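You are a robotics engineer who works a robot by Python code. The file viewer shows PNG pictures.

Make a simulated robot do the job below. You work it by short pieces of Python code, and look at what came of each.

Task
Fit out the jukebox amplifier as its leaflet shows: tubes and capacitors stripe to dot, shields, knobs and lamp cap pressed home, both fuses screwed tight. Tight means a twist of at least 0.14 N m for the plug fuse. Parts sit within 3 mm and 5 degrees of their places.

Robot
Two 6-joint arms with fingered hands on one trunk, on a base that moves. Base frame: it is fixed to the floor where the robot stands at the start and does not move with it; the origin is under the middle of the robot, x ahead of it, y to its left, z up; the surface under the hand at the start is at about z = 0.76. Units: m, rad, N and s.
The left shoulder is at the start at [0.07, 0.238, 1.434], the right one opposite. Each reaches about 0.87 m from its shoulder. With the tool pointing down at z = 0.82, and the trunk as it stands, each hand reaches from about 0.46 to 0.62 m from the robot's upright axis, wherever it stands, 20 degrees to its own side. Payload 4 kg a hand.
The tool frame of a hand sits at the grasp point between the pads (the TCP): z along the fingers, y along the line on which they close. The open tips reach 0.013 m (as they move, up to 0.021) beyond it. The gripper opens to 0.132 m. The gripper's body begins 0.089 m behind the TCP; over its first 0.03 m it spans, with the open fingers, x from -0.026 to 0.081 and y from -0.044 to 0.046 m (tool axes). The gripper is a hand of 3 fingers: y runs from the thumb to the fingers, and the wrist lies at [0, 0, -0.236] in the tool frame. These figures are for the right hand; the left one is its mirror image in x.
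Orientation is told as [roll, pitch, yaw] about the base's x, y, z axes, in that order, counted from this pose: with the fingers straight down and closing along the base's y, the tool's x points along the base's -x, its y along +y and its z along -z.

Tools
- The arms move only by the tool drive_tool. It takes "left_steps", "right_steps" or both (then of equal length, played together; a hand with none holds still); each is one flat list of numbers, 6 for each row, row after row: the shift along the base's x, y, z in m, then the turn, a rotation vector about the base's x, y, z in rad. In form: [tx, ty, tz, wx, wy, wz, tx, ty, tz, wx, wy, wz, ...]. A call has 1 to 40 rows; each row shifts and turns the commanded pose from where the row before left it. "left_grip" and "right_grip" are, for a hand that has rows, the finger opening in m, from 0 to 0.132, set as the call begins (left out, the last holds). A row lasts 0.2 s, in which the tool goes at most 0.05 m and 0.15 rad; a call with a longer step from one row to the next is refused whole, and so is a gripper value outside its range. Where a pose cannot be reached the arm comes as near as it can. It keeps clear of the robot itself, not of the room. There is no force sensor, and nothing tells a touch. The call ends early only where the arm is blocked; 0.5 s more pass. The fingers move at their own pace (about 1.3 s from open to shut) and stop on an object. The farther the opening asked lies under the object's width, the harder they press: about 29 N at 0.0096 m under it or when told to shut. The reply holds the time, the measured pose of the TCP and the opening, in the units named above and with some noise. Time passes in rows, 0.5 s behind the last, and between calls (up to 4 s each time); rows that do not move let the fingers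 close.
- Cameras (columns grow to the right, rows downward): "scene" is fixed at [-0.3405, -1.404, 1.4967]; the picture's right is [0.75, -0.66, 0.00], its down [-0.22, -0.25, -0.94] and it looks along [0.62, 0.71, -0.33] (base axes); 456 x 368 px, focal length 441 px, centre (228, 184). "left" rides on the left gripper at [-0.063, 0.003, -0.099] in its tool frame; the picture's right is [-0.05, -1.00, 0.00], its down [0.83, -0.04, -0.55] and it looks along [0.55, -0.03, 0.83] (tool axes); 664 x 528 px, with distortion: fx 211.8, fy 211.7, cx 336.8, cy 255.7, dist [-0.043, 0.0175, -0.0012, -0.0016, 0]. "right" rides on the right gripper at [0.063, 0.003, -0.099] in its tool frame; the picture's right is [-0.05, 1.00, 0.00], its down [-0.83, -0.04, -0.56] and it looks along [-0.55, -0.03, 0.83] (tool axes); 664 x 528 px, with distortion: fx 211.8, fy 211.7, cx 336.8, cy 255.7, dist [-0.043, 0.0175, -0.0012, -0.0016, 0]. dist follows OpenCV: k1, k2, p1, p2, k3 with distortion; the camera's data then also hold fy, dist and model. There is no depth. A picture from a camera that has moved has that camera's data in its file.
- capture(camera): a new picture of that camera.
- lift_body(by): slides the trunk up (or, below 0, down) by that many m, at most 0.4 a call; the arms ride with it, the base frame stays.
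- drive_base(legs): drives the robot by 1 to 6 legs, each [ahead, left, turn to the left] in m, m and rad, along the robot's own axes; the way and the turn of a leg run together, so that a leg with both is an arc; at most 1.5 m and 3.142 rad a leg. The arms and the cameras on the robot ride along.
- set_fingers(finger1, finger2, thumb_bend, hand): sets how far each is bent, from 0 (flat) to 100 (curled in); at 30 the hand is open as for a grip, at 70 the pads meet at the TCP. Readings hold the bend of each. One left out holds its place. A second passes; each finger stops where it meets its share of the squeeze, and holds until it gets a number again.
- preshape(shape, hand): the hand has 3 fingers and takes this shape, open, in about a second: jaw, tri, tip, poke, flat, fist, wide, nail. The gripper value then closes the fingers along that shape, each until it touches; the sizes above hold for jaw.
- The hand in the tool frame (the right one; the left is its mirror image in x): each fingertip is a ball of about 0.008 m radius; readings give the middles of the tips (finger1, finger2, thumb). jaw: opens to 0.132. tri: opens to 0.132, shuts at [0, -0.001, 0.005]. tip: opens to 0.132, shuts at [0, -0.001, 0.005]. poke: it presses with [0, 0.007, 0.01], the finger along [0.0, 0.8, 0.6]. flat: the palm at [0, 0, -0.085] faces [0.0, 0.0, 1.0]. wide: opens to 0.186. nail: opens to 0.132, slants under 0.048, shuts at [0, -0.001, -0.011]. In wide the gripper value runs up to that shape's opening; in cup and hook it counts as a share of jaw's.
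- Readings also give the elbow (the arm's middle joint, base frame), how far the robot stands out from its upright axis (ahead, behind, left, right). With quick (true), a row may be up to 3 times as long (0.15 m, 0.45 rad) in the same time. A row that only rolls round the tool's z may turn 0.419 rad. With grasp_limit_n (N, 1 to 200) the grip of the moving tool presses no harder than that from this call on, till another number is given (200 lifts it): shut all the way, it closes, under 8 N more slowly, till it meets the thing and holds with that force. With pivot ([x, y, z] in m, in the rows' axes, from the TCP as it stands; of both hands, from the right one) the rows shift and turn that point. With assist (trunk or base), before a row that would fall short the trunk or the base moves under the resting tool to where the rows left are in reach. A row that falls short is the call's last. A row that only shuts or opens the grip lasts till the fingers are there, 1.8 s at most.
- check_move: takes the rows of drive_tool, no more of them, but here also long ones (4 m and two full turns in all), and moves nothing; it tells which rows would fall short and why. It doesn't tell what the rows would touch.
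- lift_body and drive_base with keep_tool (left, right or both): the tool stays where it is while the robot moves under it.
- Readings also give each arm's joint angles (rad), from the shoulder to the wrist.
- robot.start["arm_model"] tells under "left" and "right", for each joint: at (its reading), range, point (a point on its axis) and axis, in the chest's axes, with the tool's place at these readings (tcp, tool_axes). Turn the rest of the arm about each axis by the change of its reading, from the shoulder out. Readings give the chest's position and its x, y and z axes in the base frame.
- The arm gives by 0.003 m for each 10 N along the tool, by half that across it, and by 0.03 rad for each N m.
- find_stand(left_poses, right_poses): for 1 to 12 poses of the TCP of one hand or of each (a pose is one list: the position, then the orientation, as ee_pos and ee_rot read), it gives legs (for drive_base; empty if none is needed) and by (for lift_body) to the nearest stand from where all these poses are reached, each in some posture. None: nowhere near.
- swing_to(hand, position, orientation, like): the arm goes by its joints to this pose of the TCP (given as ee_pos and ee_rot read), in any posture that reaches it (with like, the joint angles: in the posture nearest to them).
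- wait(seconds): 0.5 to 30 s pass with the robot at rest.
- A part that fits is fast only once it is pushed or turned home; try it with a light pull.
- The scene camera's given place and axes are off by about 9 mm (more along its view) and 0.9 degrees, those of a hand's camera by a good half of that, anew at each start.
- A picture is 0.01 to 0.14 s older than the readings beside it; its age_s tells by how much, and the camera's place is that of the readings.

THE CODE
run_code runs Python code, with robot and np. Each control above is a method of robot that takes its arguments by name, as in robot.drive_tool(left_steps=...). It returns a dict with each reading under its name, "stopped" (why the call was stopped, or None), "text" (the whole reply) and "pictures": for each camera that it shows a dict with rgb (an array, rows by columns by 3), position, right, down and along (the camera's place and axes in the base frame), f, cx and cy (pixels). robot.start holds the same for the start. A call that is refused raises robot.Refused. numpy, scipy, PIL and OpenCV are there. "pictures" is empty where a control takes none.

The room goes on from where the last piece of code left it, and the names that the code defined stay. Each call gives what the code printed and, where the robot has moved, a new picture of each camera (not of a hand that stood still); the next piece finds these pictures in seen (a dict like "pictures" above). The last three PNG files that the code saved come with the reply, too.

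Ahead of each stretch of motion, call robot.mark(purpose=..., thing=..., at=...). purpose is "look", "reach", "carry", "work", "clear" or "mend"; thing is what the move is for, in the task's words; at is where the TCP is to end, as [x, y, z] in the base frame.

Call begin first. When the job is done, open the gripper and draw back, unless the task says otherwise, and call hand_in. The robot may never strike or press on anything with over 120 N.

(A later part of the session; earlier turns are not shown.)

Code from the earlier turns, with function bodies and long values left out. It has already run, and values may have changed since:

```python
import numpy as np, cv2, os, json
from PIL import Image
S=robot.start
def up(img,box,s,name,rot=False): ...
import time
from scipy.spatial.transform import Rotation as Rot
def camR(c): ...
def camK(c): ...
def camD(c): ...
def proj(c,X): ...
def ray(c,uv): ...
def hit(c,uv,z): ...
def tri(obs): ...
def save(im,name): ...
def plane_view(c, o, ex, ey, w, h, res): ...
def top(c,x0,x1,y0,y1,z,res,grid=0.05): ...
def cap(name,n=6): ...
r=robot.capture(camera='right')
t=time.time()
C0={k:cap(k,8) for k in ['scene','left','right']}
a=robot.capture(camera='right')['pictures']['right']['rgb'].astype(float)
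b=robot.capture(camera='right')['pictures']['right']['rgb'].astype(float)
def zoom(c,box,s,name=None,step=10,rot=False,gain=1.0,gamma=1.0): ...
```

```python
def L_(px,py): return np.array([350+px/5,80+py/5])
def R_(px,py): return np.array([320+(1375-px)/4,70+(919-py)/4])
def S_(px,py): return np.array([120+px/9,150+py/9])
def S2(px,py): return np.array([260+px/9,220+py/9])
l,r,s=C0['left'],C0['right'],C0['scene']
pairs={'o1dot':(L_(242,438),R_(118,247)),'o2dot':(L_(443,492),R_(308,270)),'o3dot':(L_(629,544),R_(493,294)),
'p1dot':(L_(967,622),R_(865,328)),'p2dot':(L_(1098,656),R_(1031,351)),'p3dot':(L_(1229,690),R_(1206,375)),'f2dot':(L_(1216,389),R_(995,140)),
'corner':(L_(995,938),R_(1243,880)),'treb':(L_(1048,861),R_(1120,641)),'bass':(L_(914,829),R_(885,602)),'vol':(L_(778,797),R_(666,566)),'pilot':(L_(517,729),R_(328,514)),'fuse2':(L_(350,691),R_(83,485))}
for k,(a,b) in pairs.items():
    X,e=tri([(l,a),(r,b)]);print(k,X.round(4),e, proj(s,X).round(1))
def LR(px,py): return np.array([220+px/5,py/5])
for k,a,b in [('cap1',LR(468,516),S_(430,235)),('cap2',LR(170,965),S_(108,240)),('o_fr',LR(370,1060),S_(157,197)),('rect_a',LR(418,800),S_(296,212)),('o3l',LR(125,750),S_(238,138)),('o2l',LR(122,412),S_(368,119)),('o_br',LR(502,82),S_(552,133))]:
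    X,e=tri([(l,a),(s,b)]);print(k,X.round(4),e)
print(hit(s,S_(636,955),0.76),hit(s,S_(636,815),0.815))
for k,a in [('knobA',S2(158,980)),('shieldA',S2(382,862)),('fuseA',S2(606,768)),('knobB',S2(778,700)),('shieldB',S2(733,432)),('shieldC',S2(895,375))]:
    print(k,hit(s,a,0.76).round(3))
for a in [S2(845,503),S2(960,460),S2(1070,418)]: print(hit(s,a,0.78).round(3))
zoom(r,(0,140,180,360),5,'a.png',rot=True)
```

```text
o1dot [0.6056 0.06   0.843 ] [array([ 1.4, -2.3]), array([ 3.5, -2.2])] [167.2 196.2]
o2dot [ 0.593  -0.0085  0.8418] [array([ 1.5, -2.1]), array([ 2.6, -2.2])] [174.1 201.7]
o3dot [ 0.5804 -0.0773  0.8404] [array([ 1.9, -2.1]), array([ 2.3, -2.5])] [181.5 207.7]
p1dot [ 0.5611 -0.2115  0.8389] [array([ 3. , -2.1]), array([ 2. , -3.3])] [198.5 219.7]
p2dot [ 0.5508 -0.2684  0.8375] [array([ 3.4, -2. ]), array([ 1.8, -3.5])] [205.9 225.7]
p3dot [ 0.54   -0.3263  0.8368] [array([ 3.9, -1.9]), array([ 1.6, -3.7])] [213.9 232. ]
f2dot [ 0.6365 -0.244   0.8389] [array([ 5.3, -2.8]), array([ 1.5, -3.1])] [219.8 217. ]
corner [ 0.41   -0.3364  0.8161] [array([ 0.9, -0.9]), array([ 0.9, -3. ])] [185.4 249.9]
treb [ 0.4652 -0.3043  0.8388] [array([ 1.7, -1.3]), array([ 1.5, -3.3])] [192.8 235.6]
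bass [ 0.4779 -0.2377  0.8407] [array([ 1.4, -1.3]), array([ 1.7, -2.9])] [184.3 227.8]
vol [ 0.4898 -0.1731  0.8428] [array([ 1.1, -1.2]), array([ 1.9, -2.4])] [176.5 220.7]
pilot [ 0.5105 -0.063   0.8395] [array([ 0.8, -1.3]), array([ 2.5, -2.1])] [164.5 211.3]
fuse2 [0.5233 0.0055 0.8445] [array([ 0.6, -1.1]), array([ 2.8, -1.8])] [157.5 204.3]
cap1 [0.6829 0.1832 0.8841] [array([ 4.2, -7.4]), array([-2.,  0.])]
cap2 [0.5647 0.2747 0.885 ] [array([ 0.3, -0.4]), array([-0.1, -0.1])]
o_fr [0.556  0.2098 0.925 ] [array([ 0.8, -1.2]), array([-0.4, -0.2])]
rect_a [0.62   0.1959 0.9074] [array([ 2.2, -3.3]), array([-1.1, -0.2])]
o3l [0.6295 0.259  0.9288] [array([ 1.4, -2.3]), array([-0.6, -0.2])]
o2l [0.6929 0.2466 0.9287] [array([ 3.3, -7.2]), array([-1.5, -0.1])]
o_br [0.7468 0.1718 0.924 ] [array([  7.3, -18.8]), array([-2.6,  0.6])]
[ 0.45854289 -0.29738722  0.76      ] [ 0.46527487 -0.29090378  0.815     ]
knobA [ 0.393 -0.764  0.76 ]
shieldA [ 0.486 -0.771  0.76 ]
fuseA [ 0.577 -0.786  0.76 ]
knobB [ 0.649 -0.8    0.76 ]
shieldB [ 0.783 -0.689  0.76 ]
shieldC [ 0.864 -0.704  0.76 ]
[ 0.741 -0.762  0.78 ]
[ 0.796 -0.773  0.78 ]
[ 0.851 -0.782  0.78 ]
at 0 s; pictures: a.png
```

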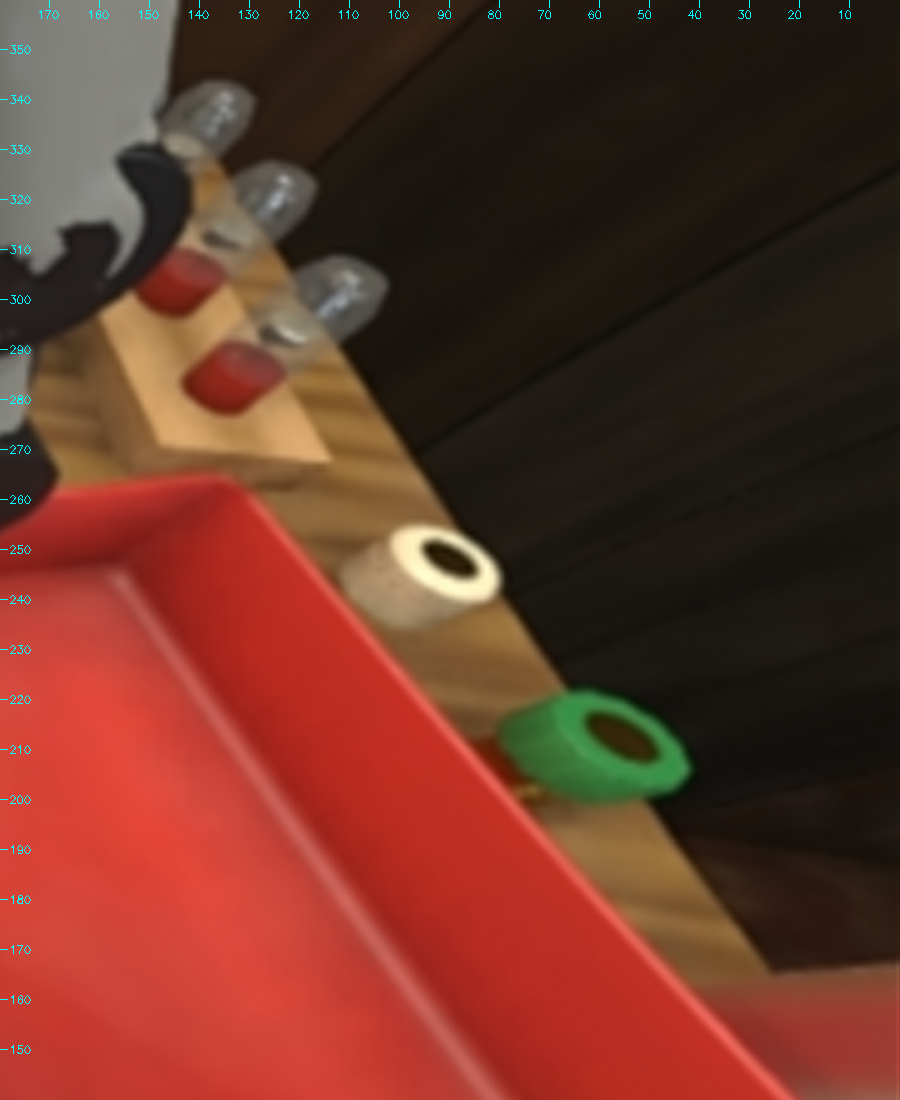

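```python
from scipy.optimize import least_squares
AM=S['arm_model']
R0=np.diag([-1.,1,-1])
def Rz(a): return Rot.from_rotvec([0,0,a]).as_matrix()
def rv(v): return Rot.from_rotvec(v).as_matrix()
def ee_R(rpy): return Rot.from_euler('xyz',rpy).as_matrix()@R0
def rod(a,t):
    K=np.array([[0,-a[2],a[1]],[a[2],0,-a[0]],[-a[1],a[0],0]]);return np.eye(3)+np.sin(t)*K+(1-np.cos(t))*K@K
def fk(h,q):
    m=AM[h];R=np.eye(3);t=np.zeros(3);pts=[];axs=[]
    for i in range(7):
        a=np.array(m['axis'][i]);p=np.array(m['point'][i])
        pts.append(R@p+t)
        if i==2: axs.append(a);continue
        a=a/np.linalg.norm(a);axs.append(R@a)
        Ri=rod(a,q[i]-m['at'][i]); t=R@(p-Ri@p)+t; R=R@Ri
    return R@np.array(m['tcp'])+t, R@np.array(m['tool_axes']).T, np.array(pts), np.array(axs)
def ik(h,p,R,q0,it=60):
    q=np.array(q0,float);rg=np.array(AM[h]['range'])
    for k in range(it):
        x,Rr,pts,axs=fk(h,q)
        e=np.r_[p-x,0.3*Rot.from_matrix(R@Rr.T).as_rotvec()]
        if np.linalg.norm(e)<2e-5:break
        J=np.r_[np.cross(axs,x-pts).T,0.3*axs.T]
        dq=J.T@np.linalg.solve(J@J.T+1e-4*np.eye(6),e)
        dq*=min(1,0.4/np.abs(dq).max()); q=np.clip(q+dq,rg[:,0],rg[:,1])
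    return q,np.linalg.norm(e)
def margin(h,q):
    rg=np.array(AM[h]['range']);m=np.minimum(q-rg[:,0],rg[:,1]-q);m[2]=9;return m.min(),int(m.argmin())
q0={'left':np.array(AM['left']['at']),'right':np.array(AM['right']['at'])}
q0['left'][6]-=np.pi
# reach map for right hand; chest height H, tcp z
for H in [1.49,1.434,1.35,1.28]:
  for z in [0.8,0.93,1.03]:
    print('H',H,'z',z)
    for y in [0.1,0,-0.1,-0.24,-0.4,-0.55]:
        ok=[]
        q=q0['right']
        for x in np.arange(0.3,0.72,0.02):
            qq,e=ik('right',np.array([x,y,z-H]),R0,q0['right'],25)
            if e<1e-3 and margin('right',qq)[0]>0.04: ok.append(x)
        print('   y',y,(round(min(ok),2),round(max(ok),2)) if ok else None,end='')
    print()
```

```text
H 1.49 z 0.8
   y 0.1 None   y 0 None   y -0.1 (np.float64(0.3), np.float64(0.48))   y -0.24 (np.float64(0.3), np.float64(0.5))   y -0.4 (np.float64(0.3), np.float64(0.48))   y -0.55 (np.float64(0.3), np.float64(0.38))
H 1.49 z 0.93
   y 0.1 None   y 0 None   y -0.1 (np.float64(0.46), np.float64(0.6))   y -0.24 (np.float64(0.3), np.float64(0.6))   y -0.4 (np.float64(0.3), np.float64(0.58))   y -0.55 (np.float64(0.3), np.float64(0.5))
H 1.49 z 1.03
   y 0.1 None   y 0 None   y -0.1 (np.float64(0.52), np.float64(0.64))   y -0.24 (np.float64(0.3), np.float64(0.66))   y -0.4 (np.float64(0.3), np.float64(0.64))   y -0.55 (np.float64(0.34), np.float64(0.56))
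H 1.434 z 0.8
   y 0.1 None   y 0 None   y -0.1 (np.float64(0.38), np.float64(0.54))   y -0.24 (np.float64(0.3), np.float64(0.56))   y -0.4 (np.float64(0.3), np.float64(0.52))   y -0.55 (np.float64(0.3), np.float64(0.44))
H 1.434 z 0.93
   y 0.1 None   y 0 None   y -0.1 (np.float64(0.5), np.float64(0.62))   y -0.24 (np.float64(0.3), np.float64(0.64))   y -0.4 (np.float64(0.3), np.float64(0.62))   y -0.55 (np.float64(0.3), np.float64(0.54))
H 1.434 z 1.03
   y 0.1 None   y 0 None   y -0.1 (np.float64(0.54), np.float64(0.66))   y -0.24 (np.float64(0.56), np.float64(0.68))   y -0.4 (np.float64(0.32), np.float64(0.66))   y -0.55 (np.float64(0.38), np.float64(0.58))
H 1.35 z 0.8
   y 0.1 None   y 0 None   y -0.1 (np.float64(0.46), np.float64(0.6))   y -0.24 (np.float64(0.3), np.float64(0.62))   y -0.4 (np.float64(0.3), np.float64(0.58))   y -0.55 (np.float64(0.3), np.float64(0.52))
H 1.35 z 0.93
   y 0.1 None   y 0 None   y -0.1 (np.float64(0.54), np.float64(0.66))   y -0.24 (np.float64(0.54), np.float64(0.66))   y -0.4 (np.float64(0.32), np.float64(0.64))   y -0.55 (np.float64(0.36), np.float64(0.58))
H 1.35 z 1.03
   y 0.1 None   y 0 None   y -0.1 (np.float64(0.62), np.float64(0.68))   y -0.24 (np.float64(0.64), np.float64(0.7))   y -0.4 (np.float64(0.36), np.float64(0.66))   y -0.55 (np.float64(0.42), np.float64(0.6))
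H 1.28 z 0.8
   y 0.1 None   y 0 None   y -0.1 (np.float64(0.5), np.float64(0.64))   y -0.24 (np.float64(0.3), np.float64(0.64))   y -0.4 (np.float64(0.3), np.float64(0.62))   y -0.55 (np.float64(0.32), np.float64(0.56))
H 1.28 z 0.93
   y 0.1 None   y 0 None   y -0.1 (np.float64(0.6), np.float64(0.68))   y -0.24 (np.float64(0.62), np.float64(0.68))   y -0.4 (np.float64(0.36), np.float64(0.66))   y -0.55 (np.float64(0.4), np.float64(0.6))
H 1.28 z 1.03
   y 0.1 None   y 0 None   y -0.1 (np.float64(0.66), np.float64(0.68))   y -0.24 (np.float64(0.68), np.float64(0.7))   y -0.4 (np.float64(0.38), np.float64(0.68))   y -0.55 (np.float64(0.42), np.float64(0.62))
at 0 s; pictures: none, as the robot has not moved
```

```python
zoom(s,(0,180,456,368),3,'a.png',step=20,gamma=0.55)
save(255*(top(l,-0.4,0.6,-0.6,0.6,0.2,0.001,0.1)/255.)**0.6,'b.png')
save(255*(top(r,-0.1,0.6,-0.8,0.5,0.2,0.001,0.1)/255.)**0.6,'c.png')
```

```text
at 0 s; pictures: a.png, b.png, c.png
```

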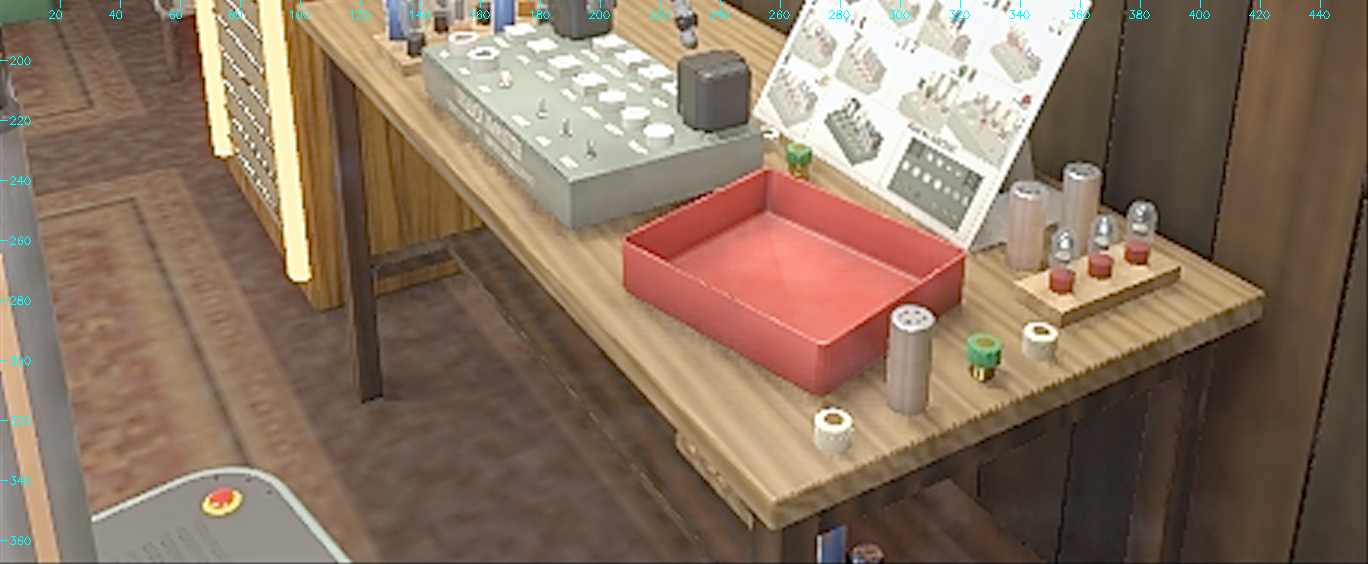

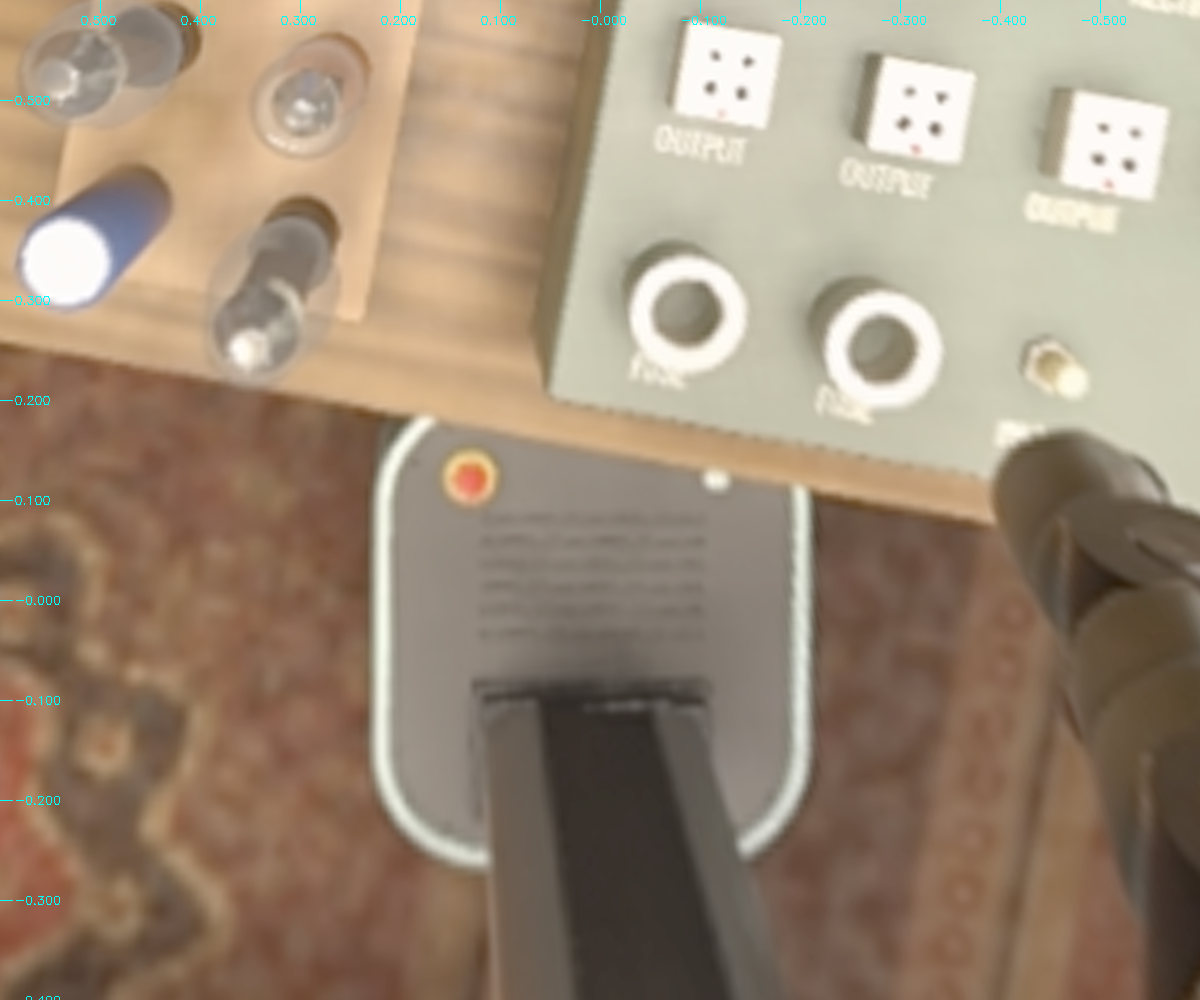

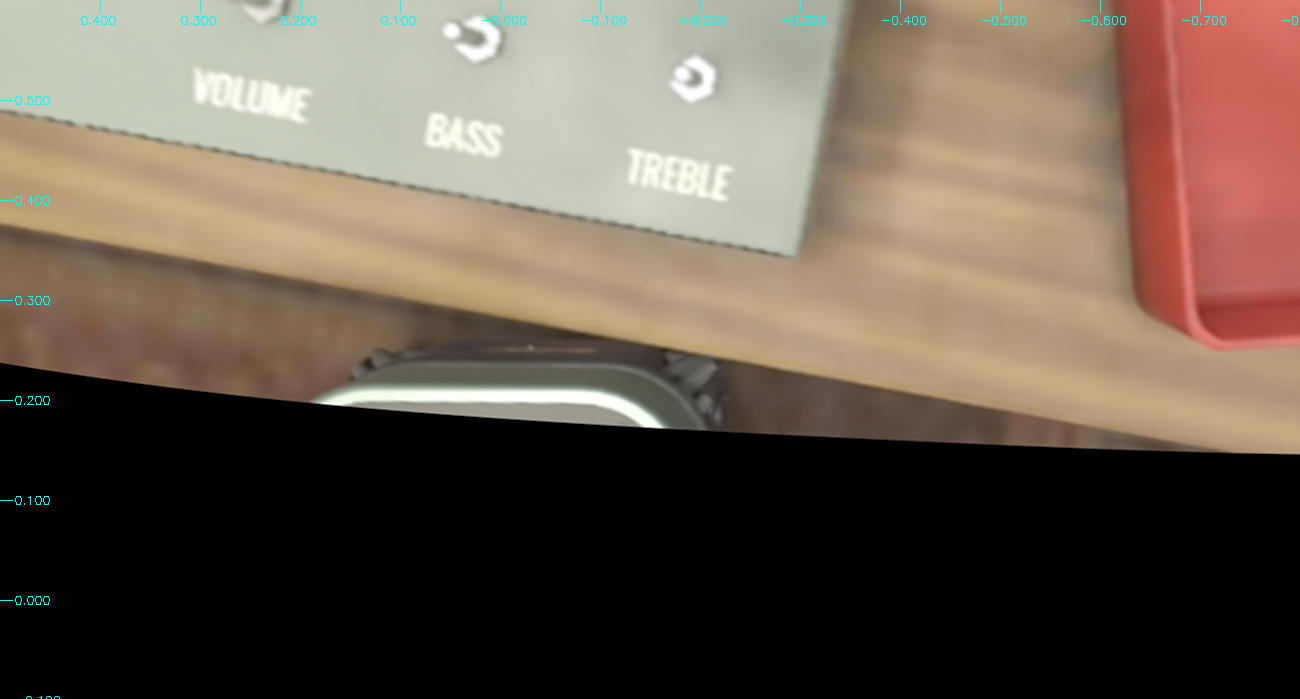

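```python
s=C0['scene']=cap('scene',20)
zoom(s,(190,290,350,368),8,'a.png',step=10,gamma=0.55)
q=np.float32([[284.3,149.7],[364.3,180.3],[322,263],[251.3,217.5]])
Hm=cv2.getPerspectiveTransform(q,np.float32([[0,0],[1200,0],[1200,900],[0,900]]))
save(cv2.warpPerspective(s['rgb'],Hm,(1200,900),flags=cv2.INTER_CUBIC),'b.png')
zoom(r,(215,280,410,470),6,'c.png',rot=True,gamma=1.8)
```

```text
at 0 s; pictures: a.png, b.png, c.png
```

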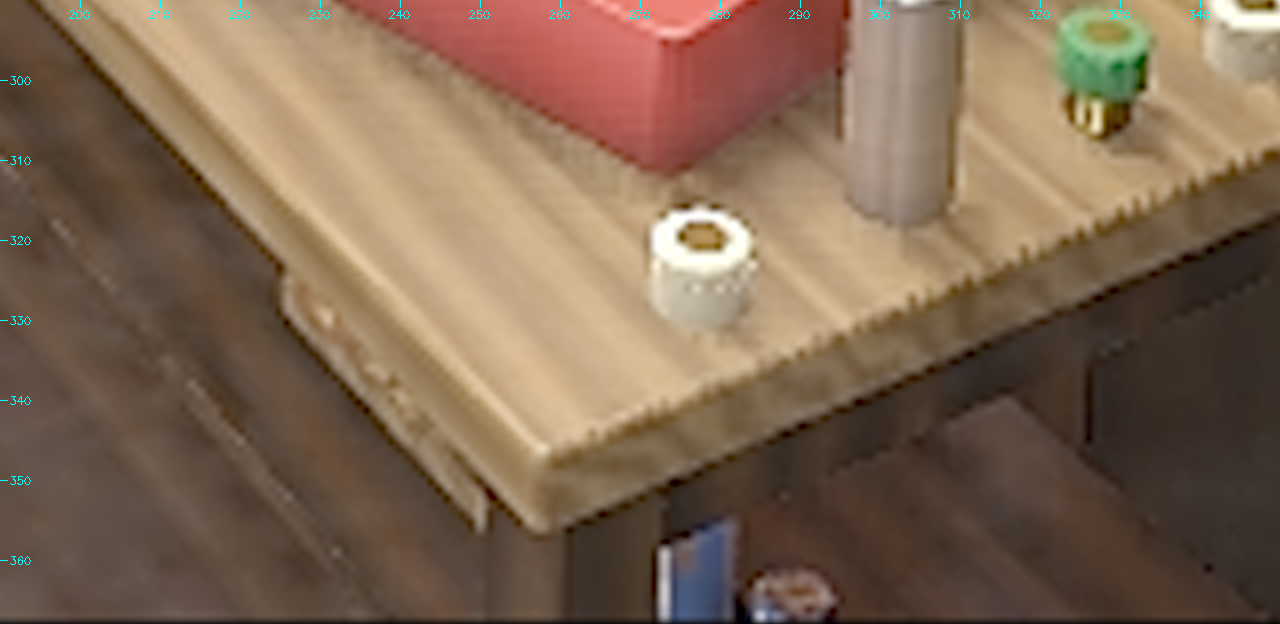

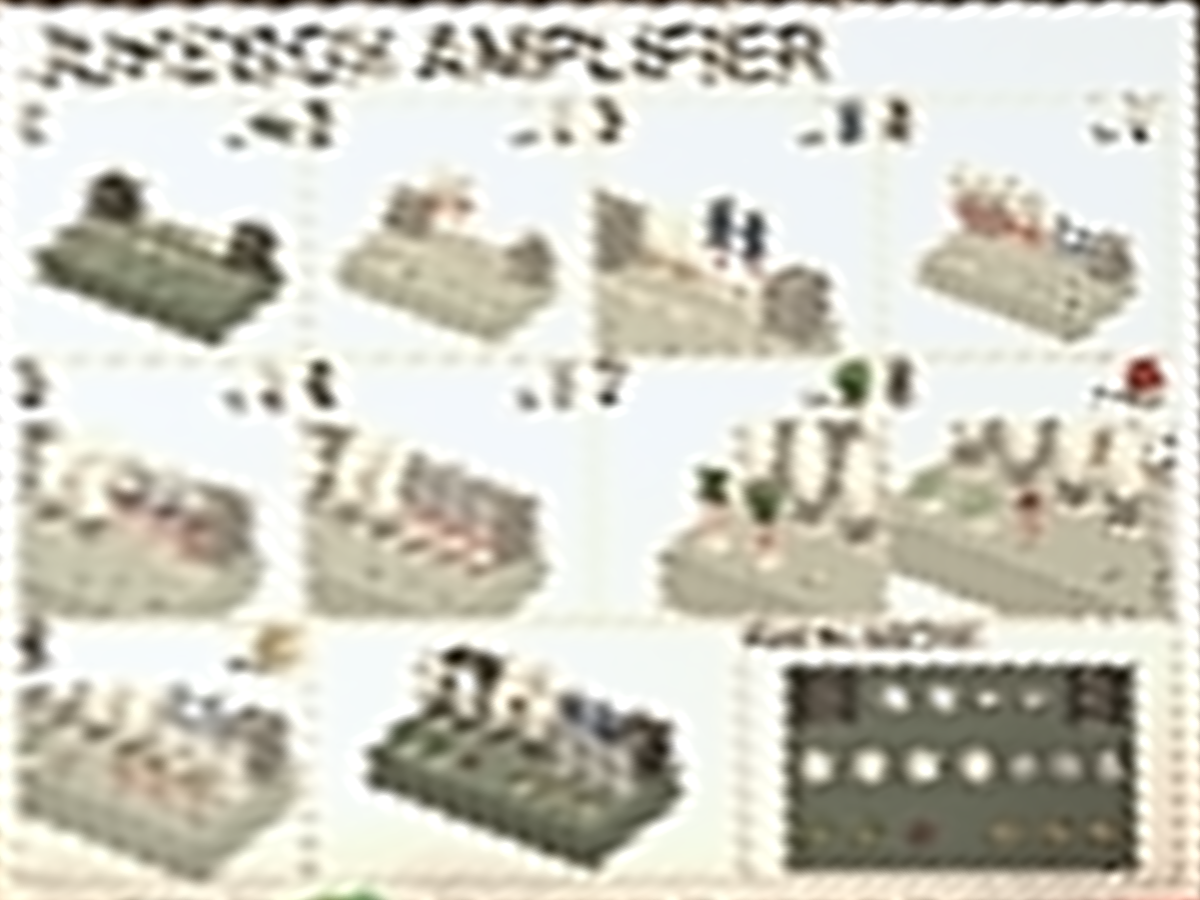

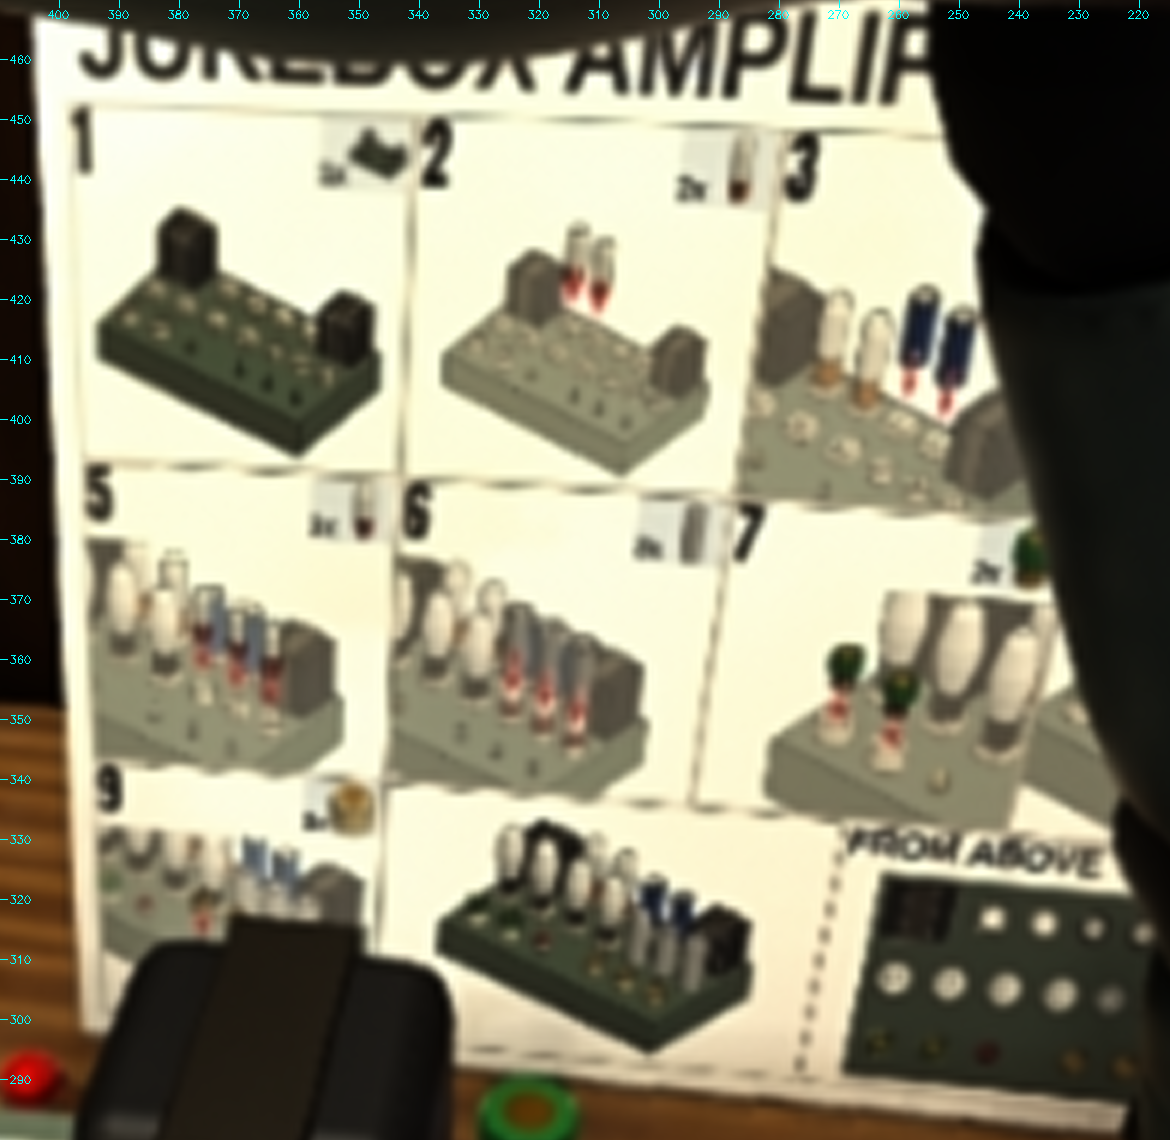

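```python
TH=np.radians(-10.4)
def ik_stand(h,st,p,R,q0_):
    x,y,a,H=st;Rb=Rz(a)
    return ik(h,Rb.T@(np.array(p)-[x,y,H]),Rb.T@R,q0_,30)
def score(h,st,poses,verbose=False):
    out=[]
    for p,R in poses:
        q,e=ik_stand(h,st,p,R,q0[h])
        m,j=margin(h,q)
        m=min(m,(q[3]-0.45)*0.5)
        out.append(m-20*e)
        if verbose: print(np.round(p,3),q.round(2),round(e,4))
    return min(out)
RL=Rz(TH+np.pi)@R0
posesA=[(p,RL) for p in [(0.755,0.238,0.89),(0.565,0.275,0.86),(0.565,0.275,1.05),(0.747,0.172,0.9),(0.68,-0.06,0.94),(0.68,-0.06,1.07),(0.648,-0.243,0.92),(0.648,-0.243,1.04),(0.582,-0.148,0.96),(0.582,-0.148,1.04)]]
from scipy.optimize import minimize
for a in [0.0,-0.18,-0.35]:
    res=minimize(lambda v:-score('left',[v[0],v[1],a,v[2]],posesA),[0.2,-0.28+0.0,1.45],method='Nelder-Mead',options=dict(maxfev=120,initial_simplex=np.array([0.2,-0.28,1.45])+np.r_[np.zeros((1,3)),np.eye(3)*0.04]))
    print(a,res.x.round(3),-res.fun)
```

```text
0.0 [ 0.277 -0.373  1.527] -0.9076794226019501
-0.18 [ 0.153 -0.236  1.489] -0.6459294794043215
-0.35 [ 0.052 -0.077  1.424] -0.20437516942459236
at 0 s; pictures: none, as the robot has not moved
```

```python
def solve_any(h,st,p,R,seeds=None):
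    x,y,a,H=st;Rb=Rz(a)
    pl=Rb.T@(np.array(p)-[x,y,H]);Rl=Rb.T@R
    qs=q0[h].copy()
    # seed the last joint by yaw
    _,Rq,_,_=fk(h,qs)
    d=Rot.from_matrix(Rl@Rq.T).as_rotvec()[2]
    qs[6]=np.clip(qs[6]+d,-2.9,2.9)
    return ik(h,pl,Rl,qs,30)
def score(h,st,poses,verbose=False):
    out=[]
    for p,R in poses:
        q,e=solve_any(h,st,p,R)
        m,j=margin(h,q)
        m=min(m,(q[3]-0.45)*0.5)
        out.append(m-20*e)
        if verbose: print(np.round(p,3),q.round(2),round(e,4))
    return min(out)
for a in [-0.5,-0.7,-0.9]:
    sh=np.array([0.22,0.08]); b=sh-(Rz(a)@[0.07,0.238,0])[:2]
    x0=np.array([b[0],b[1],1.45])
    res=minimize(lambda v:-score('left',[v[0],v[1],a,min(v[2],1.49)],posesA),x0,method='Nelder-Mead',options=dict(maxfev=150,initial_simplex=x0+np.r_[np.zeros((1,3)),np.eye(3)*0.04]))
    print(a,res.x.round(3),-res.fun)
    score('left',[res.x[0],res.x[1],a,min(res.x[2],1.49)],posesA,True)
print(robot.find_stand(left_poses=[list(p)+[0,0,TH+np.pi] for p,R in posesA]))
```

```text
-0.5 [ 0.026 -0.023  1.451] -0.5867118030618708
[0.755 0.238 0.89 ] [ 0.65  0.56  0.    0.49  0.46 -1.26 -1.79] 0.0174
[0.565 0.275 0.86 ] [-0.22  0.77  0.    1.4   0.81 -1.23 -1.38] 0.0
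[0.565 0.275 1.05 ] [-0.77  1.86  0.    1.88  1.58 -0.76 -0.85] 0.0482
[0.747 0.172 0.9  ] [ 0.73  0.47  0.    0.45  0.36 -1.26 -1.69] 0.0
[ 0.68 -0.06  0.94] [ 0.62  0.08  0.    0.93  0.06 -1.56 -1.3 ] 0.0
[ 0.68 -0.06  1.07] [ 0.67  0.1   0.    1.27  0.08 -1.94 -1.28] 0.0
[ 0.648 -0.243  0.92 ] [ 0.84 -0.2   0.    0.5  -0.14 -1.35 -1.05] 0.0306
[ 0.648 -0.243  1.04 ] [ 0.97 -0.22  0.    0.6  -0.13 -1.59 -1.07] 0.0
[ 0.582 -0.148  0.96 ] [ 0.46 -0.18  0.    1.25 -0.16 -1.71 -1.19] 0.0
[ 0.582 -0.148  1.04 ] [ 0.5  -0.21  0.    1.43 -0.2  -1.94 -1.22] 0.0
-0.7 [-0.038  0.098  1.283] -0.9980860203215802
[0.755 0.238 0.89 ] [ 0.72  0.74  0.    0.8   0.53 -1.66 -1.54] 0.0
[0.565 0.275 0.86 ] [-0.66  1.66  0.    1.79  1.49 -0.92 -0.78] 0.0093
[0.565 0.275 1.05 ] [-0.2   1.86  0.    1.96  1.75 -1.29 -0.65] 0.0774
[0.747 0.172 0.9  ] [ 0.76  0.63  0.    0.87  0.45 -1.72 -1.45] 0.0
[ 0.68 -0.06  0.94] [ 0.95  0.19  0.    0.86  0.11 -1.82 -1.18] 0.0
[ 0.68 -0.06  1.07] [ 1.13  0.19  0.    0.94  0.09 -2.01 -1.18] 0.0285
[ 0.648 -0.243  0.92 ] [ 1.14 -0.08  0.    0.49 -0.03 -1.61 -0.96] 0.0509
[ 0.648 -0.243  1.04 ] [ 1.31 -0.08  0.    0.49 -0.02 -1.79 -0.96] 0.0399
[ 0.582 -0.148  0.96 ] [ 0.87 -0.06  0.    1.1  -0.04 -1.97 -1.02] 0.0
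[ 0.582 -0.148  1.04 ] [ 0.99 -0.06  0.    1.14 -0.04 -2.01 -1.02] 0.0499
-0.9 [-1.000e-03  2.270e-01  1.206e+00] -1.2966965804852681
[0.755 0.238 0.89 ] [ 0.43  0.99  0.    1.31  0.91 -1.85 -1.08] 0.0
[0.565 0.275 0.86 ] [-0.52  1.77  0.    2.13  1.5  -1.06 -0.25] 0.077
[0.565 0.275 1.05 ] [ 0.19  1.78  0.    2.16  1.81 -1.62 -0.29] 0.0825
[0.747 0.172 0.9  ] [ 0.61  0.79  0.    1.28  0.68 -1.96 -1.08] 0.0
[ 0.68 -0.06  0.94] [ 1.04  0.22  0.    0.93  0.12 -1.99 -1.  ] 0.0
[ 0.68 -0.06  1.07] [ 1.31  0.21  0.    0.86  0.07 -2.01 -1.02] 0.0648
[ 0.648 -0.243  0.92 ] [ 1.25 -0.03  0.    0.49 -0.01 -1.71 -0.82] 0.0649
[ 0.648 -0.243  1.04 ] [ 1.42 -0.03  0.    0.5  -0.   -1.89 -0.82] 0.0661
[ 0.582 -0.148  0.96 ] [ 1.07 -0.03  0.    0.97 -0.02 -2.01 -0.83] 0.013
[ 0.582 -0.148  1.04 ] [ 1.23 -0.03  0.    0.93 -0.01 -2.01 -0.83] 0.0595
{'stopped': None, 'text': 'legs: None\nby: None', 'legs': None, 'by': None, 'pictures': {}}
at 0 s; pictures: scene
```

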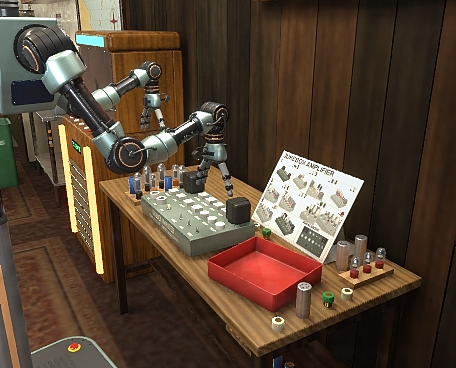

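```python
def fk_batch(h,Q):
    # Q: n x 3 (j1,j2,j4) -> wrist centre, forearm axis, elbow
    m=AM[h];n=len(Q)
    W=np.tile(np.array(m['point'][5]),(n,1));A=np.tile(np.array(m['axis'][4]),(n,1));E=np.tile(np.array(m['point'][3]),(n,1))
    for col,i in [(2,3),(1,1),(0,0)]:
        a=np.array(m['axis'][i]);a/=np.linalg.norm(a);p=np.array(m['point'][i])
        R=Rot.from_rotvec(np.outer(Q[:,col]-m['at'][i],a))
        W=R.apply(W-p)+p;A=R.apply(A);E=R.apply(E-p)+p
    return W,A,E
def wrist_ik(h,Wt,it=25):
    n=len(Wt);Q=np.tile([0.5,0.2,1.2],(n,1)).astype(float)
    lo=np.array([-1.15,-0.4,0.3]);hi=np.array([2.96,2.56,2.51])
    for k in range(it):
        W,A,E=fk_batch(h,Q)
        J=np.stack([(fk_batch(h,Q+np.eye(3)[j]*1e-4)[0]-W)/1e-4 for j in range(3)],-1)
        d=np.linalg.solve(J.transpose(0,2,1)@J+1e-4*np.eye(3),(J.transpose(0,2,1)@(Wt-W)[...,None]))[...,0]
        d*=np.minimum(1,0.3/np.abs(d).max(1,keepdims=True).clip(1e-9))
        Q=np.clip(Q+d,lo,hi)
    W,A,E=fk_batch(h,Q)
    return Q,np.linalg.norm(W-Wt,axis=1),A,E
def reach_margin(h,Wt,tz=np.array([0,0,-1.])):
    Q,e,A,E=wrist_ik(h,Wt)
    W,_,_=fk_batch(h,Q)
    A=A*np.sign(((W-E)*A).sum(1))[:,None]
    j6=np.arccos(np.clip((A*tz).sum(-1),-1,1))
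    m=np.min([2.007-j6,Q[:,1]+0.4,Q[:,0]+1.15,(Q[:,2]-0.4)*0.5,2.51-Q[:,2],(1.35-Q[:,1])],0)-e*20
    return m,Q,j6
xs=np.arange(0.1,0.72,0.01);ys=np.arange(-0.1,0.85,0.01)
dzs=np.arange(-0.5,-0.04,0.025)
XX,YY=np.meshgrid(xs,ys,indexing='ij')
MAP=np.array([reach_margin('left',np.c_[XX.ravel(),YY.ravel(),np.full(XX.size,dz)])[0].reshape(XX.shape) for dz in dzs])
tiles=[]
for k in [2,4,6,8,10,12,14,16]:
    m=MAP[k][::-1,::-1];im=np.zeros(m.shape+(3,),np.uint8);im[m>0]=(120,120,0);im[m>0.08]=(0,200,0)
    im=cv2.resize(im,None,fx=4,fy=4,interpolation=0)
    for x in np.arange(0.2,0.71,0.1): rr=int((xs[-1]-x)*400);cv2.line(im,(0,rr),(400,rr),(90,90,90));cv2.putText(im,'%.1f'%x,(0,rr),0,0.4,(255,255,255))
    for y in np.arange(0,0.81,0.1): rr=int((ys[-1]-y)*400);cv2.line(im,(rr,0),(rr,400),(90,90,90));cv2.putText(im,'%.1f'%y,(rr,240),0,0.4,(255,255,255))
    cv2.putText(im,'tcp z-H %.3f'%(dzs[k]-0.236),(30,14),0,0.5,(255,255,255));tiles.append(im)
save(np.vstack([np.hstack(tiles[:4]),np.hstack(tiles[4:])]),'a.png')
```

```text
at 0 s; pictures: a.png
```

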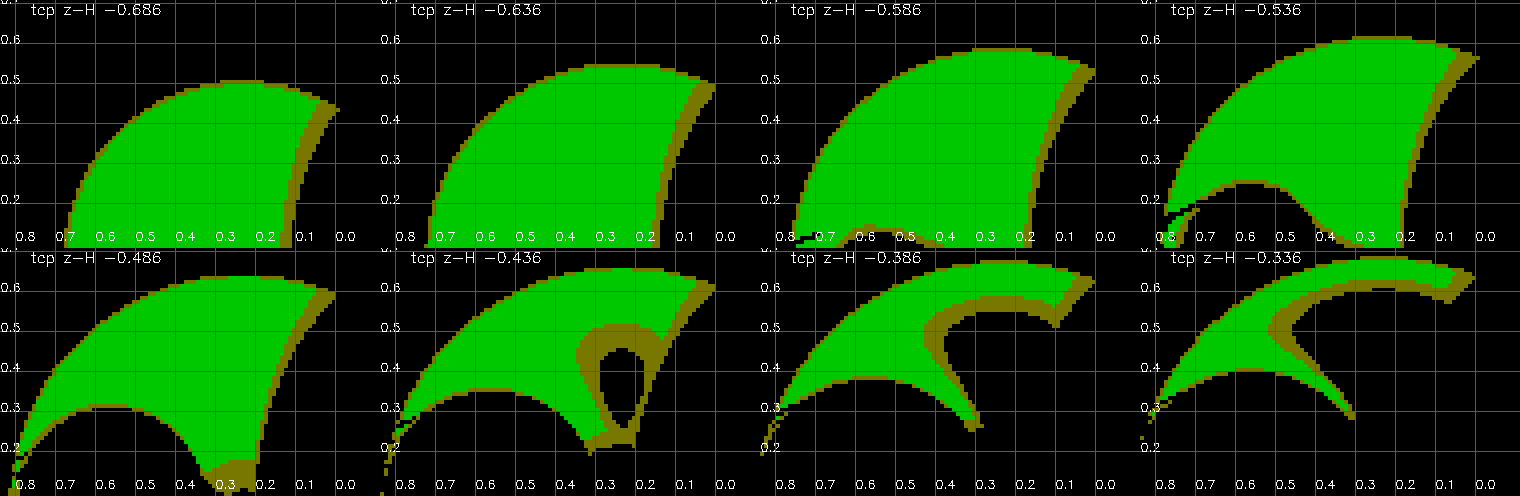

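```python
from scipy.interpolate import RegularGridInterpolator as RGI
MI=RGI((dzs,xs,ys),MAP,bounds_error=False,fill_value=-2)
def grid_stand(h,pts,angs,Hs=(1.44,1.46,1.475,1.49),xr=(0,0.36),yr=(-0.7,0.1),top=1):
    pts=np.array(pts);best=[]
    gx,gy=np.meshgrid(np.arange(*xr,0.005),np.arange(*yr,0.005),indexing='ij');gx=gx.ravel();gy=gy.ravel()
    for a in angs:
        bb=None
        for H in Hs:
            dx=pts[None,:,0]-gx[:,None];dy=pts[None,:,1]-gy[:,None]
            lx=np.cos(a)*dx+np.sin(a)*dy;ly=-np.sin(a)*dx+np.cos(a)*dy
            if h=='right': ly=-ly
            m=MI(np.stack([np.broadcast_to(pts[:,2]+0.236-H,lx.shape),lx,ly],-1))
            i=m.min(1).argmax()
            if bb is None or m[i].min()>bb[0]: bb=(m[i].min(),a,gx[i],gy[i],H,m[i].round(2))
        print(np.round(bb[:5],3),bb[5])
ptsA=[(0.755,0.238,0.895),(0.755,0.238,1.06),(0.565,0.275,0.865),(0.565,0.275,0.96),(0.747,0.172,0.905),(0.63,0.259,0.9),(0.68,-0.06,0.945),(0.68,-0.06,1.0),(0.648,-0.243,0.92),(0.648,-0.243,0.96),(0.582,-0.148,0.96),(0.582,-0.148,1.0)]
grid_stand('left',ptsA,np.arange(-0.6,0.21,0.1))
```

```text
[-0.08  -0.6    0.14   0.025  1.49 ] [ 0.4   0.25  0.51 -0.08  0.44  0.53  0.36  0.19 -0.05  0.09  0.05 -0.01]
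[ 0.022 -0.5    0.115 -0.03   1.49 ] [0.26 0.38 0.55 0.02 0.33 0.54 0.38 0.22 0.04 0.09 0.08 0.05]
[ 0.081 -0.4    0.095 -0.09   1.475] [0.08 0.3  0.51 0.1  0.22 0.48 0.36 0.2  0.11 0.09 0.12 0.09]
[ 0.029 -0.3    0.125 -0.15   1.475] [0.04 0.3  0.48 0.1  0.23 0.45 0.33 0.16 0.06 0.03 0.08 0.04]
[-0.119 -0.2    0.18  -0.24   1.475] [-0.05  0.33  0.43 -0.12  0.26  0.41  0.29  0.12  0.03 -0.1   0.13  0.08]
[-0.262 -0.1    0.265 -0.325  1.49 ] [-0.26  0.39  0.34 -0.23  0.29  0.36  0.33  0.17  0.01 -0.23  0.24  0.17]
[-0.228 -0.     0.325 -0.39   1.475] [-0.2   0.37  0.27 -0.23  0.3   0.31  0.33  0.2   0.01 -0.19  0.28  0.15]
[-0.374  0.1    0.355 -0.43   1.44 ] [-0.37  0.3   0.26 -0.19  0.31  0.3   0.25  0.12 -0.07 -0.31  0.18  0.05]
[-1.064  0.2    0.355 -0.42   1.44 ] [-0.96  0.24  0.27  0.2   0.28  0.29  0.17  0.   -0.78 -1.06  0.15  0.02]
at 0 s; pictures: none, as the robot has not moved
```

```python
MOUNT={}
for h,sg in [('right',1),('left',-1)]:
    al=np.array([-0.5544*sg,-0.0282,0.8318]);al/=np.linalg.norm(al)
    ri=np.array([-0.0508,0.9987*sg,0.]);ri-=al*(ri@al);ri/=np.linalg.norm(ri)
    MOUNT[h]=(np.array([0.0628*sg,0.0032,-0.0992]),np.array([ri,np.cross(al,ri),al]).T)
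    print(MOUNT[h][1].T.round(3))
def tcp_of(h,c):
    R=camR(c)@MOUNT[h][1].T
    U,_,Vt=np.linalg.svd(R);R=U@Vt
    return c['position']-R@MOUNT[h][0],R
def rpy(R): return Rot.from_matrix(R@R0.T).as_euler('xyz')
for h in ['left','right']:
    p,R=tcp_of(h,C0[h]);print(h,p.round(4),rpy(R).round(4),S[h+'_ee_pos'],S[h+'_ee_rot'])
stA=(0.095,-0.09,-0.4,1.475)
def to_now(st,p,R,now=(0,0,0,1.434)):
    Rb=Rz(now[2]-st[2]);return Rb@(np.array(p)-[st[0],st[1],st[3]])+[now[0],now[1],now[3]],Rb@R
p,R=tcp_of('left',C0['left'])
seq=[(0.70,0.0,1.08),(0.62,0.196,1.0),(0.62,0.196,0.89),(0.62,0.196,0.99),(0.68,-0.06,1.0),(0.68,-0.06,0.945),(0.755,0.238,1.06),(0.755,0.238,0.895),(0.683,0.183,0.865),(0.648,-0.243,0.96),(0.648,-0.243,0.92),(0.582,-0.148,1.0),(0.582,-0.148,0.95),(0.565,0.275,0.97),(0.565,0.275,0.865),(0.63,0.259,1.07),(0.62,0.058,1.02)]
rows=[]
for i,x in enumerate(seq):
    pn,Rn=to_now(stA,x,RL if i else Rz(-2.0)@R0)
    rows+=list(pn-p)+list(Rot.from_matrix(Rn@R.T).as_rotvec());p,R=pn,Rn
print(robot.check_move(left_steps=rows)['text'])
```

```text
[[-0.051  0.999 -0.   ]
 [-0.831 -0.042 -0.555]
 [-0.554 -0.028  0.832]]
[[-0.051 -0.999  0.   ]
 [ 0.831 -0.042 -0.555]
 [ 0.554 -0.028  0.832]]
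left [0.6014 0.1568 1.0896] [0.0009 0.0015 0.0013] [0.601, 0.1557, 1.089] [-0.002, 0.001, 0.0]
right [ 0.5074 -0.3596  1.0025] [-0.0001  0.0014 -0.0001] [0.5063, -0.3591, 1.0028] [0.0, 0.002, -0.001]
left hand would fall short: row 1, 2, 10, 11, 12, 13, 14, 16, 17 (row 1: joint 5 at its end (1 is at the shoulder); short by 0.176 m and 1.501 rad; another posture of the arm reaches the last pose; with assist the robot looks for a place from which the rows are in reach)
left fingertips at the last pose, as now bent (base frame): [[0.429, 0.266, 0.974], [0.452, 0.271, 0.974], [0.408, 0.414, 0.975]]
at 0 s; pictures: scene
```

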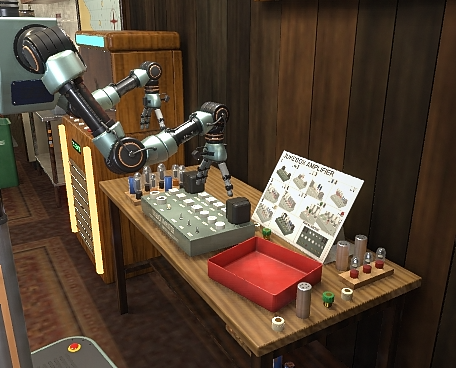

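```python
def chk(h,p,R,seq):
    rows=[]
    for pn,Rn in seq:
        rows+=list(np.array(pn)-p)+list(Rot.from_matrix(Rn@R.T).as_rotvec());p,R=np.array(pn),Rn
    return robot.check_move(**{h+'_steps':[float(v) for v in rows]})['text'].split('\n')[0]
p,R=tcp_of('left',C0['left'])
pre=[((0.6,0.157,0.98),R0),((0.52,0.3,0.95),Rz(-1.5)@R0),to_now(stA,(0.66,0.1,1.0),RL)]
for x in seq[1:]:
    print(x,to_now(stA,x,RL)[0].round(3),chk('left',p,R,pre+[to_now(stA,x,RL)]))
```

```text
(0.62, 0.196, 1.0) [0.372 0.468 0.959] every row is in reach
(0.62, 0.196, 0.89) [0.372 0.468 0.849] every row is in reach
(0.62, 0.196, 0.99) [0.372 0.468 0.949] every row is in reach
(0.68, -0.06, 1.0) [0.527 0.255 0.959] every row is in reach
(0.68, -0.06, 0.945) [0.527 0.255 0.904] every row is in reach
(0.755, 0.238, 1.06) [0.48  0.559 1.019] every row is in reach
(0.755, 0.238, 0.895) [0.48  0.559 0.854] every row is in reach
(0.683, 0.183, 0.865) [0.435 0.48  0.824] every row is in reach
(0.648, -0.243, 0.96) [0.569 0.074 0.919] left hand would fall short: row 4 (row 4: the arm would meet the robot's body; short by 0.087 m and 0.0 rad; no clear posture reaches the last pose from here; it does with the base 0.0 m ahead and -0.1 to the left; it does with the tool turned by [-0.262, -0.052, 0.0] rad about the base axes; with assist the robot looks for a place from which the rows are in reach)
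(0.648, -0.243, 0.92) [0.569 0.074 0.879] left hand would fall short: row 4 (row 4: the arm would meet the robot's body; short by 0.08 m and 0.0 rad; no clear posture reaches the last pose from here; it does with the base 0.0 m ahead and -0.1 to the left and the trunk moved by -0.15; it does with the tool turned by [-0.262, -0.052, 0.0] rad about the base axes; with assist the robot looks for a place from which the rows are in reach)
(0.582, -0.148, 1.0) [0.471 0.136 0.959] left hand would fall short: row 4 (row 4: the arm would meet the robot's body; short by 0.05 m and 0.0 rad; no clear posture reaches the last pose from here; it does with the base -0.1 m ahead and 0.0 to the left; it does with the tool turned by [-0.262, -0.052, 0.0] rad about the base axes; with assist the robot looks for a place from which the rows are in reach)
(0.582, -0.148, 0.95) [0.471 0.136 0.909] left hand would fall short: row 4 (row 4: the arm would meet the robot's body; short by 0.043 m and 0.0 rad; no clear posture reaches the last pose from here; it does with the base -0.1 m ahead and 0.0 to the left; it does with the tool turned by [-0.262, -0.052, 0.0] rad about the base axes; with assist the robot looks for a place from which the rows are in reach)
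(0.565, 0.275, 0.97) [0.291 0.519 0.929] every row is in reach
(0.565, 0.275, 0.865) [0.291 0.519 0.824] every row is in reach
(0.63, 0.259, 1.07) [0.357 0.53  1.029] left hand would fall short: row 4 (row 4: the arm can't take that pose from this posture; short by 0.023 m and 0.0 rad; the last pose is in reach with the trunk moved by 0.05 m; with assist the robot looks for a place from which the rows are in reach)
(0.62, 0.058, 1.02) [0.426 0.341 0.979] every row is in reach
at 0 s; pictures: scene
```

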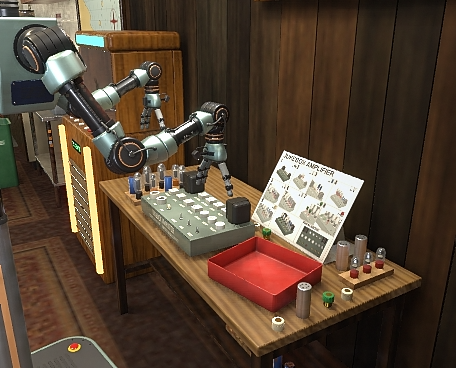

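```python
import re
pre=[((0.6,0.157,0.98),R0),((0.52,0.3,0.95),Rz(-1.5)@R0),((0.5,0.3,0.93),Rz(np.pi)@R0)]
for z in [0.83,0.9,0.96]:
    for x in [0.35,0.42,0.5,0.56,0.6]:
        if reach_margin('left',np.array([[x,0.24,z+0.236-1.434]]))[0][0]<0: continue
        t=chk('left',p,R,pre+[((x,0.24,z),Rz(np.pi)@R0),((x,0.0,z),Rz(np.pi)@R0)])
        m=re.search(r'short by ([\d.]+) m',t);y=float(m.group(1))
        mm,Q,j6=reach_margin('left',np.array([[x,y,z+0.236-1.434]]))
        print(x,z,y,Q.round(2),t[28:85])
```

```text
0.35 0.83 0.186 [[-0.19 -0.17  1.68]] row 5 (row 5: the arm would meet the robot's body; short 
0.42 0.83 0.172 [[ 0.04 -0.17  1.45]] row 5 (row 5: the arm would meet the robot's body; short 
0.5 0.83 0.157 [[ 0.32 -0.17  1.09]] row 5 (row 5: the arm would meet the robot's body; short 
0.56 0.83 0.046 [[ 0.93 -0.3   0.3 ]] row 5 (row 5: the arm is stretched; short by 0.046 m and 
0.35 0.9 0.196 [[-0.2  -0.18  1.92]] row 5 (row 5: the arm would meet the robot's body; short 
0.42 0.9 0.185 [[ 0.02 -0.17  1.69]] row 5 (row 5: the arm would meet the robot's body; short 
0.5 0.9 0.172 [[ 0.28 -0.16  1.37]] row 5 (row 5: the arm would meet the robot's body; short 
0.56 0.9 0.127 [[ 0.52 -0.22  0.99]] row 5 (row 5: the arm would meet the robot's body; short 
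0.6 0.9 0.031 [[ 1.06 -0.32  0.3 ]] row 5 (row 5: the arm is stretched; short by 0.031 m and 
0.35 0.96 0.205 [[-0.17 -0.18  2.08]] row 5 (row 5: the arm would meet the robot's body; short 
0.42 0.96 0.195 [[ 0.05 -0.17  1.86]] row 5 (row 5: the arm would meet the robot's body; short 
0.5 0.96 0.179 [[ 0.3  -0.17  1.54]] row 5 (row 5: the arm would meet the robot's body; short 
0.56 0.96 0.14 [[ 0.51 -0.22  1.21]] row 5 (row 5: the arm would meet the robot's body; short 
0.6 0.96 0.091 [[ 0.71 -0.27  0.86]] row 5 (row 5: the arm would meet the robot's body; short
at 0 s; pictures: scene
```

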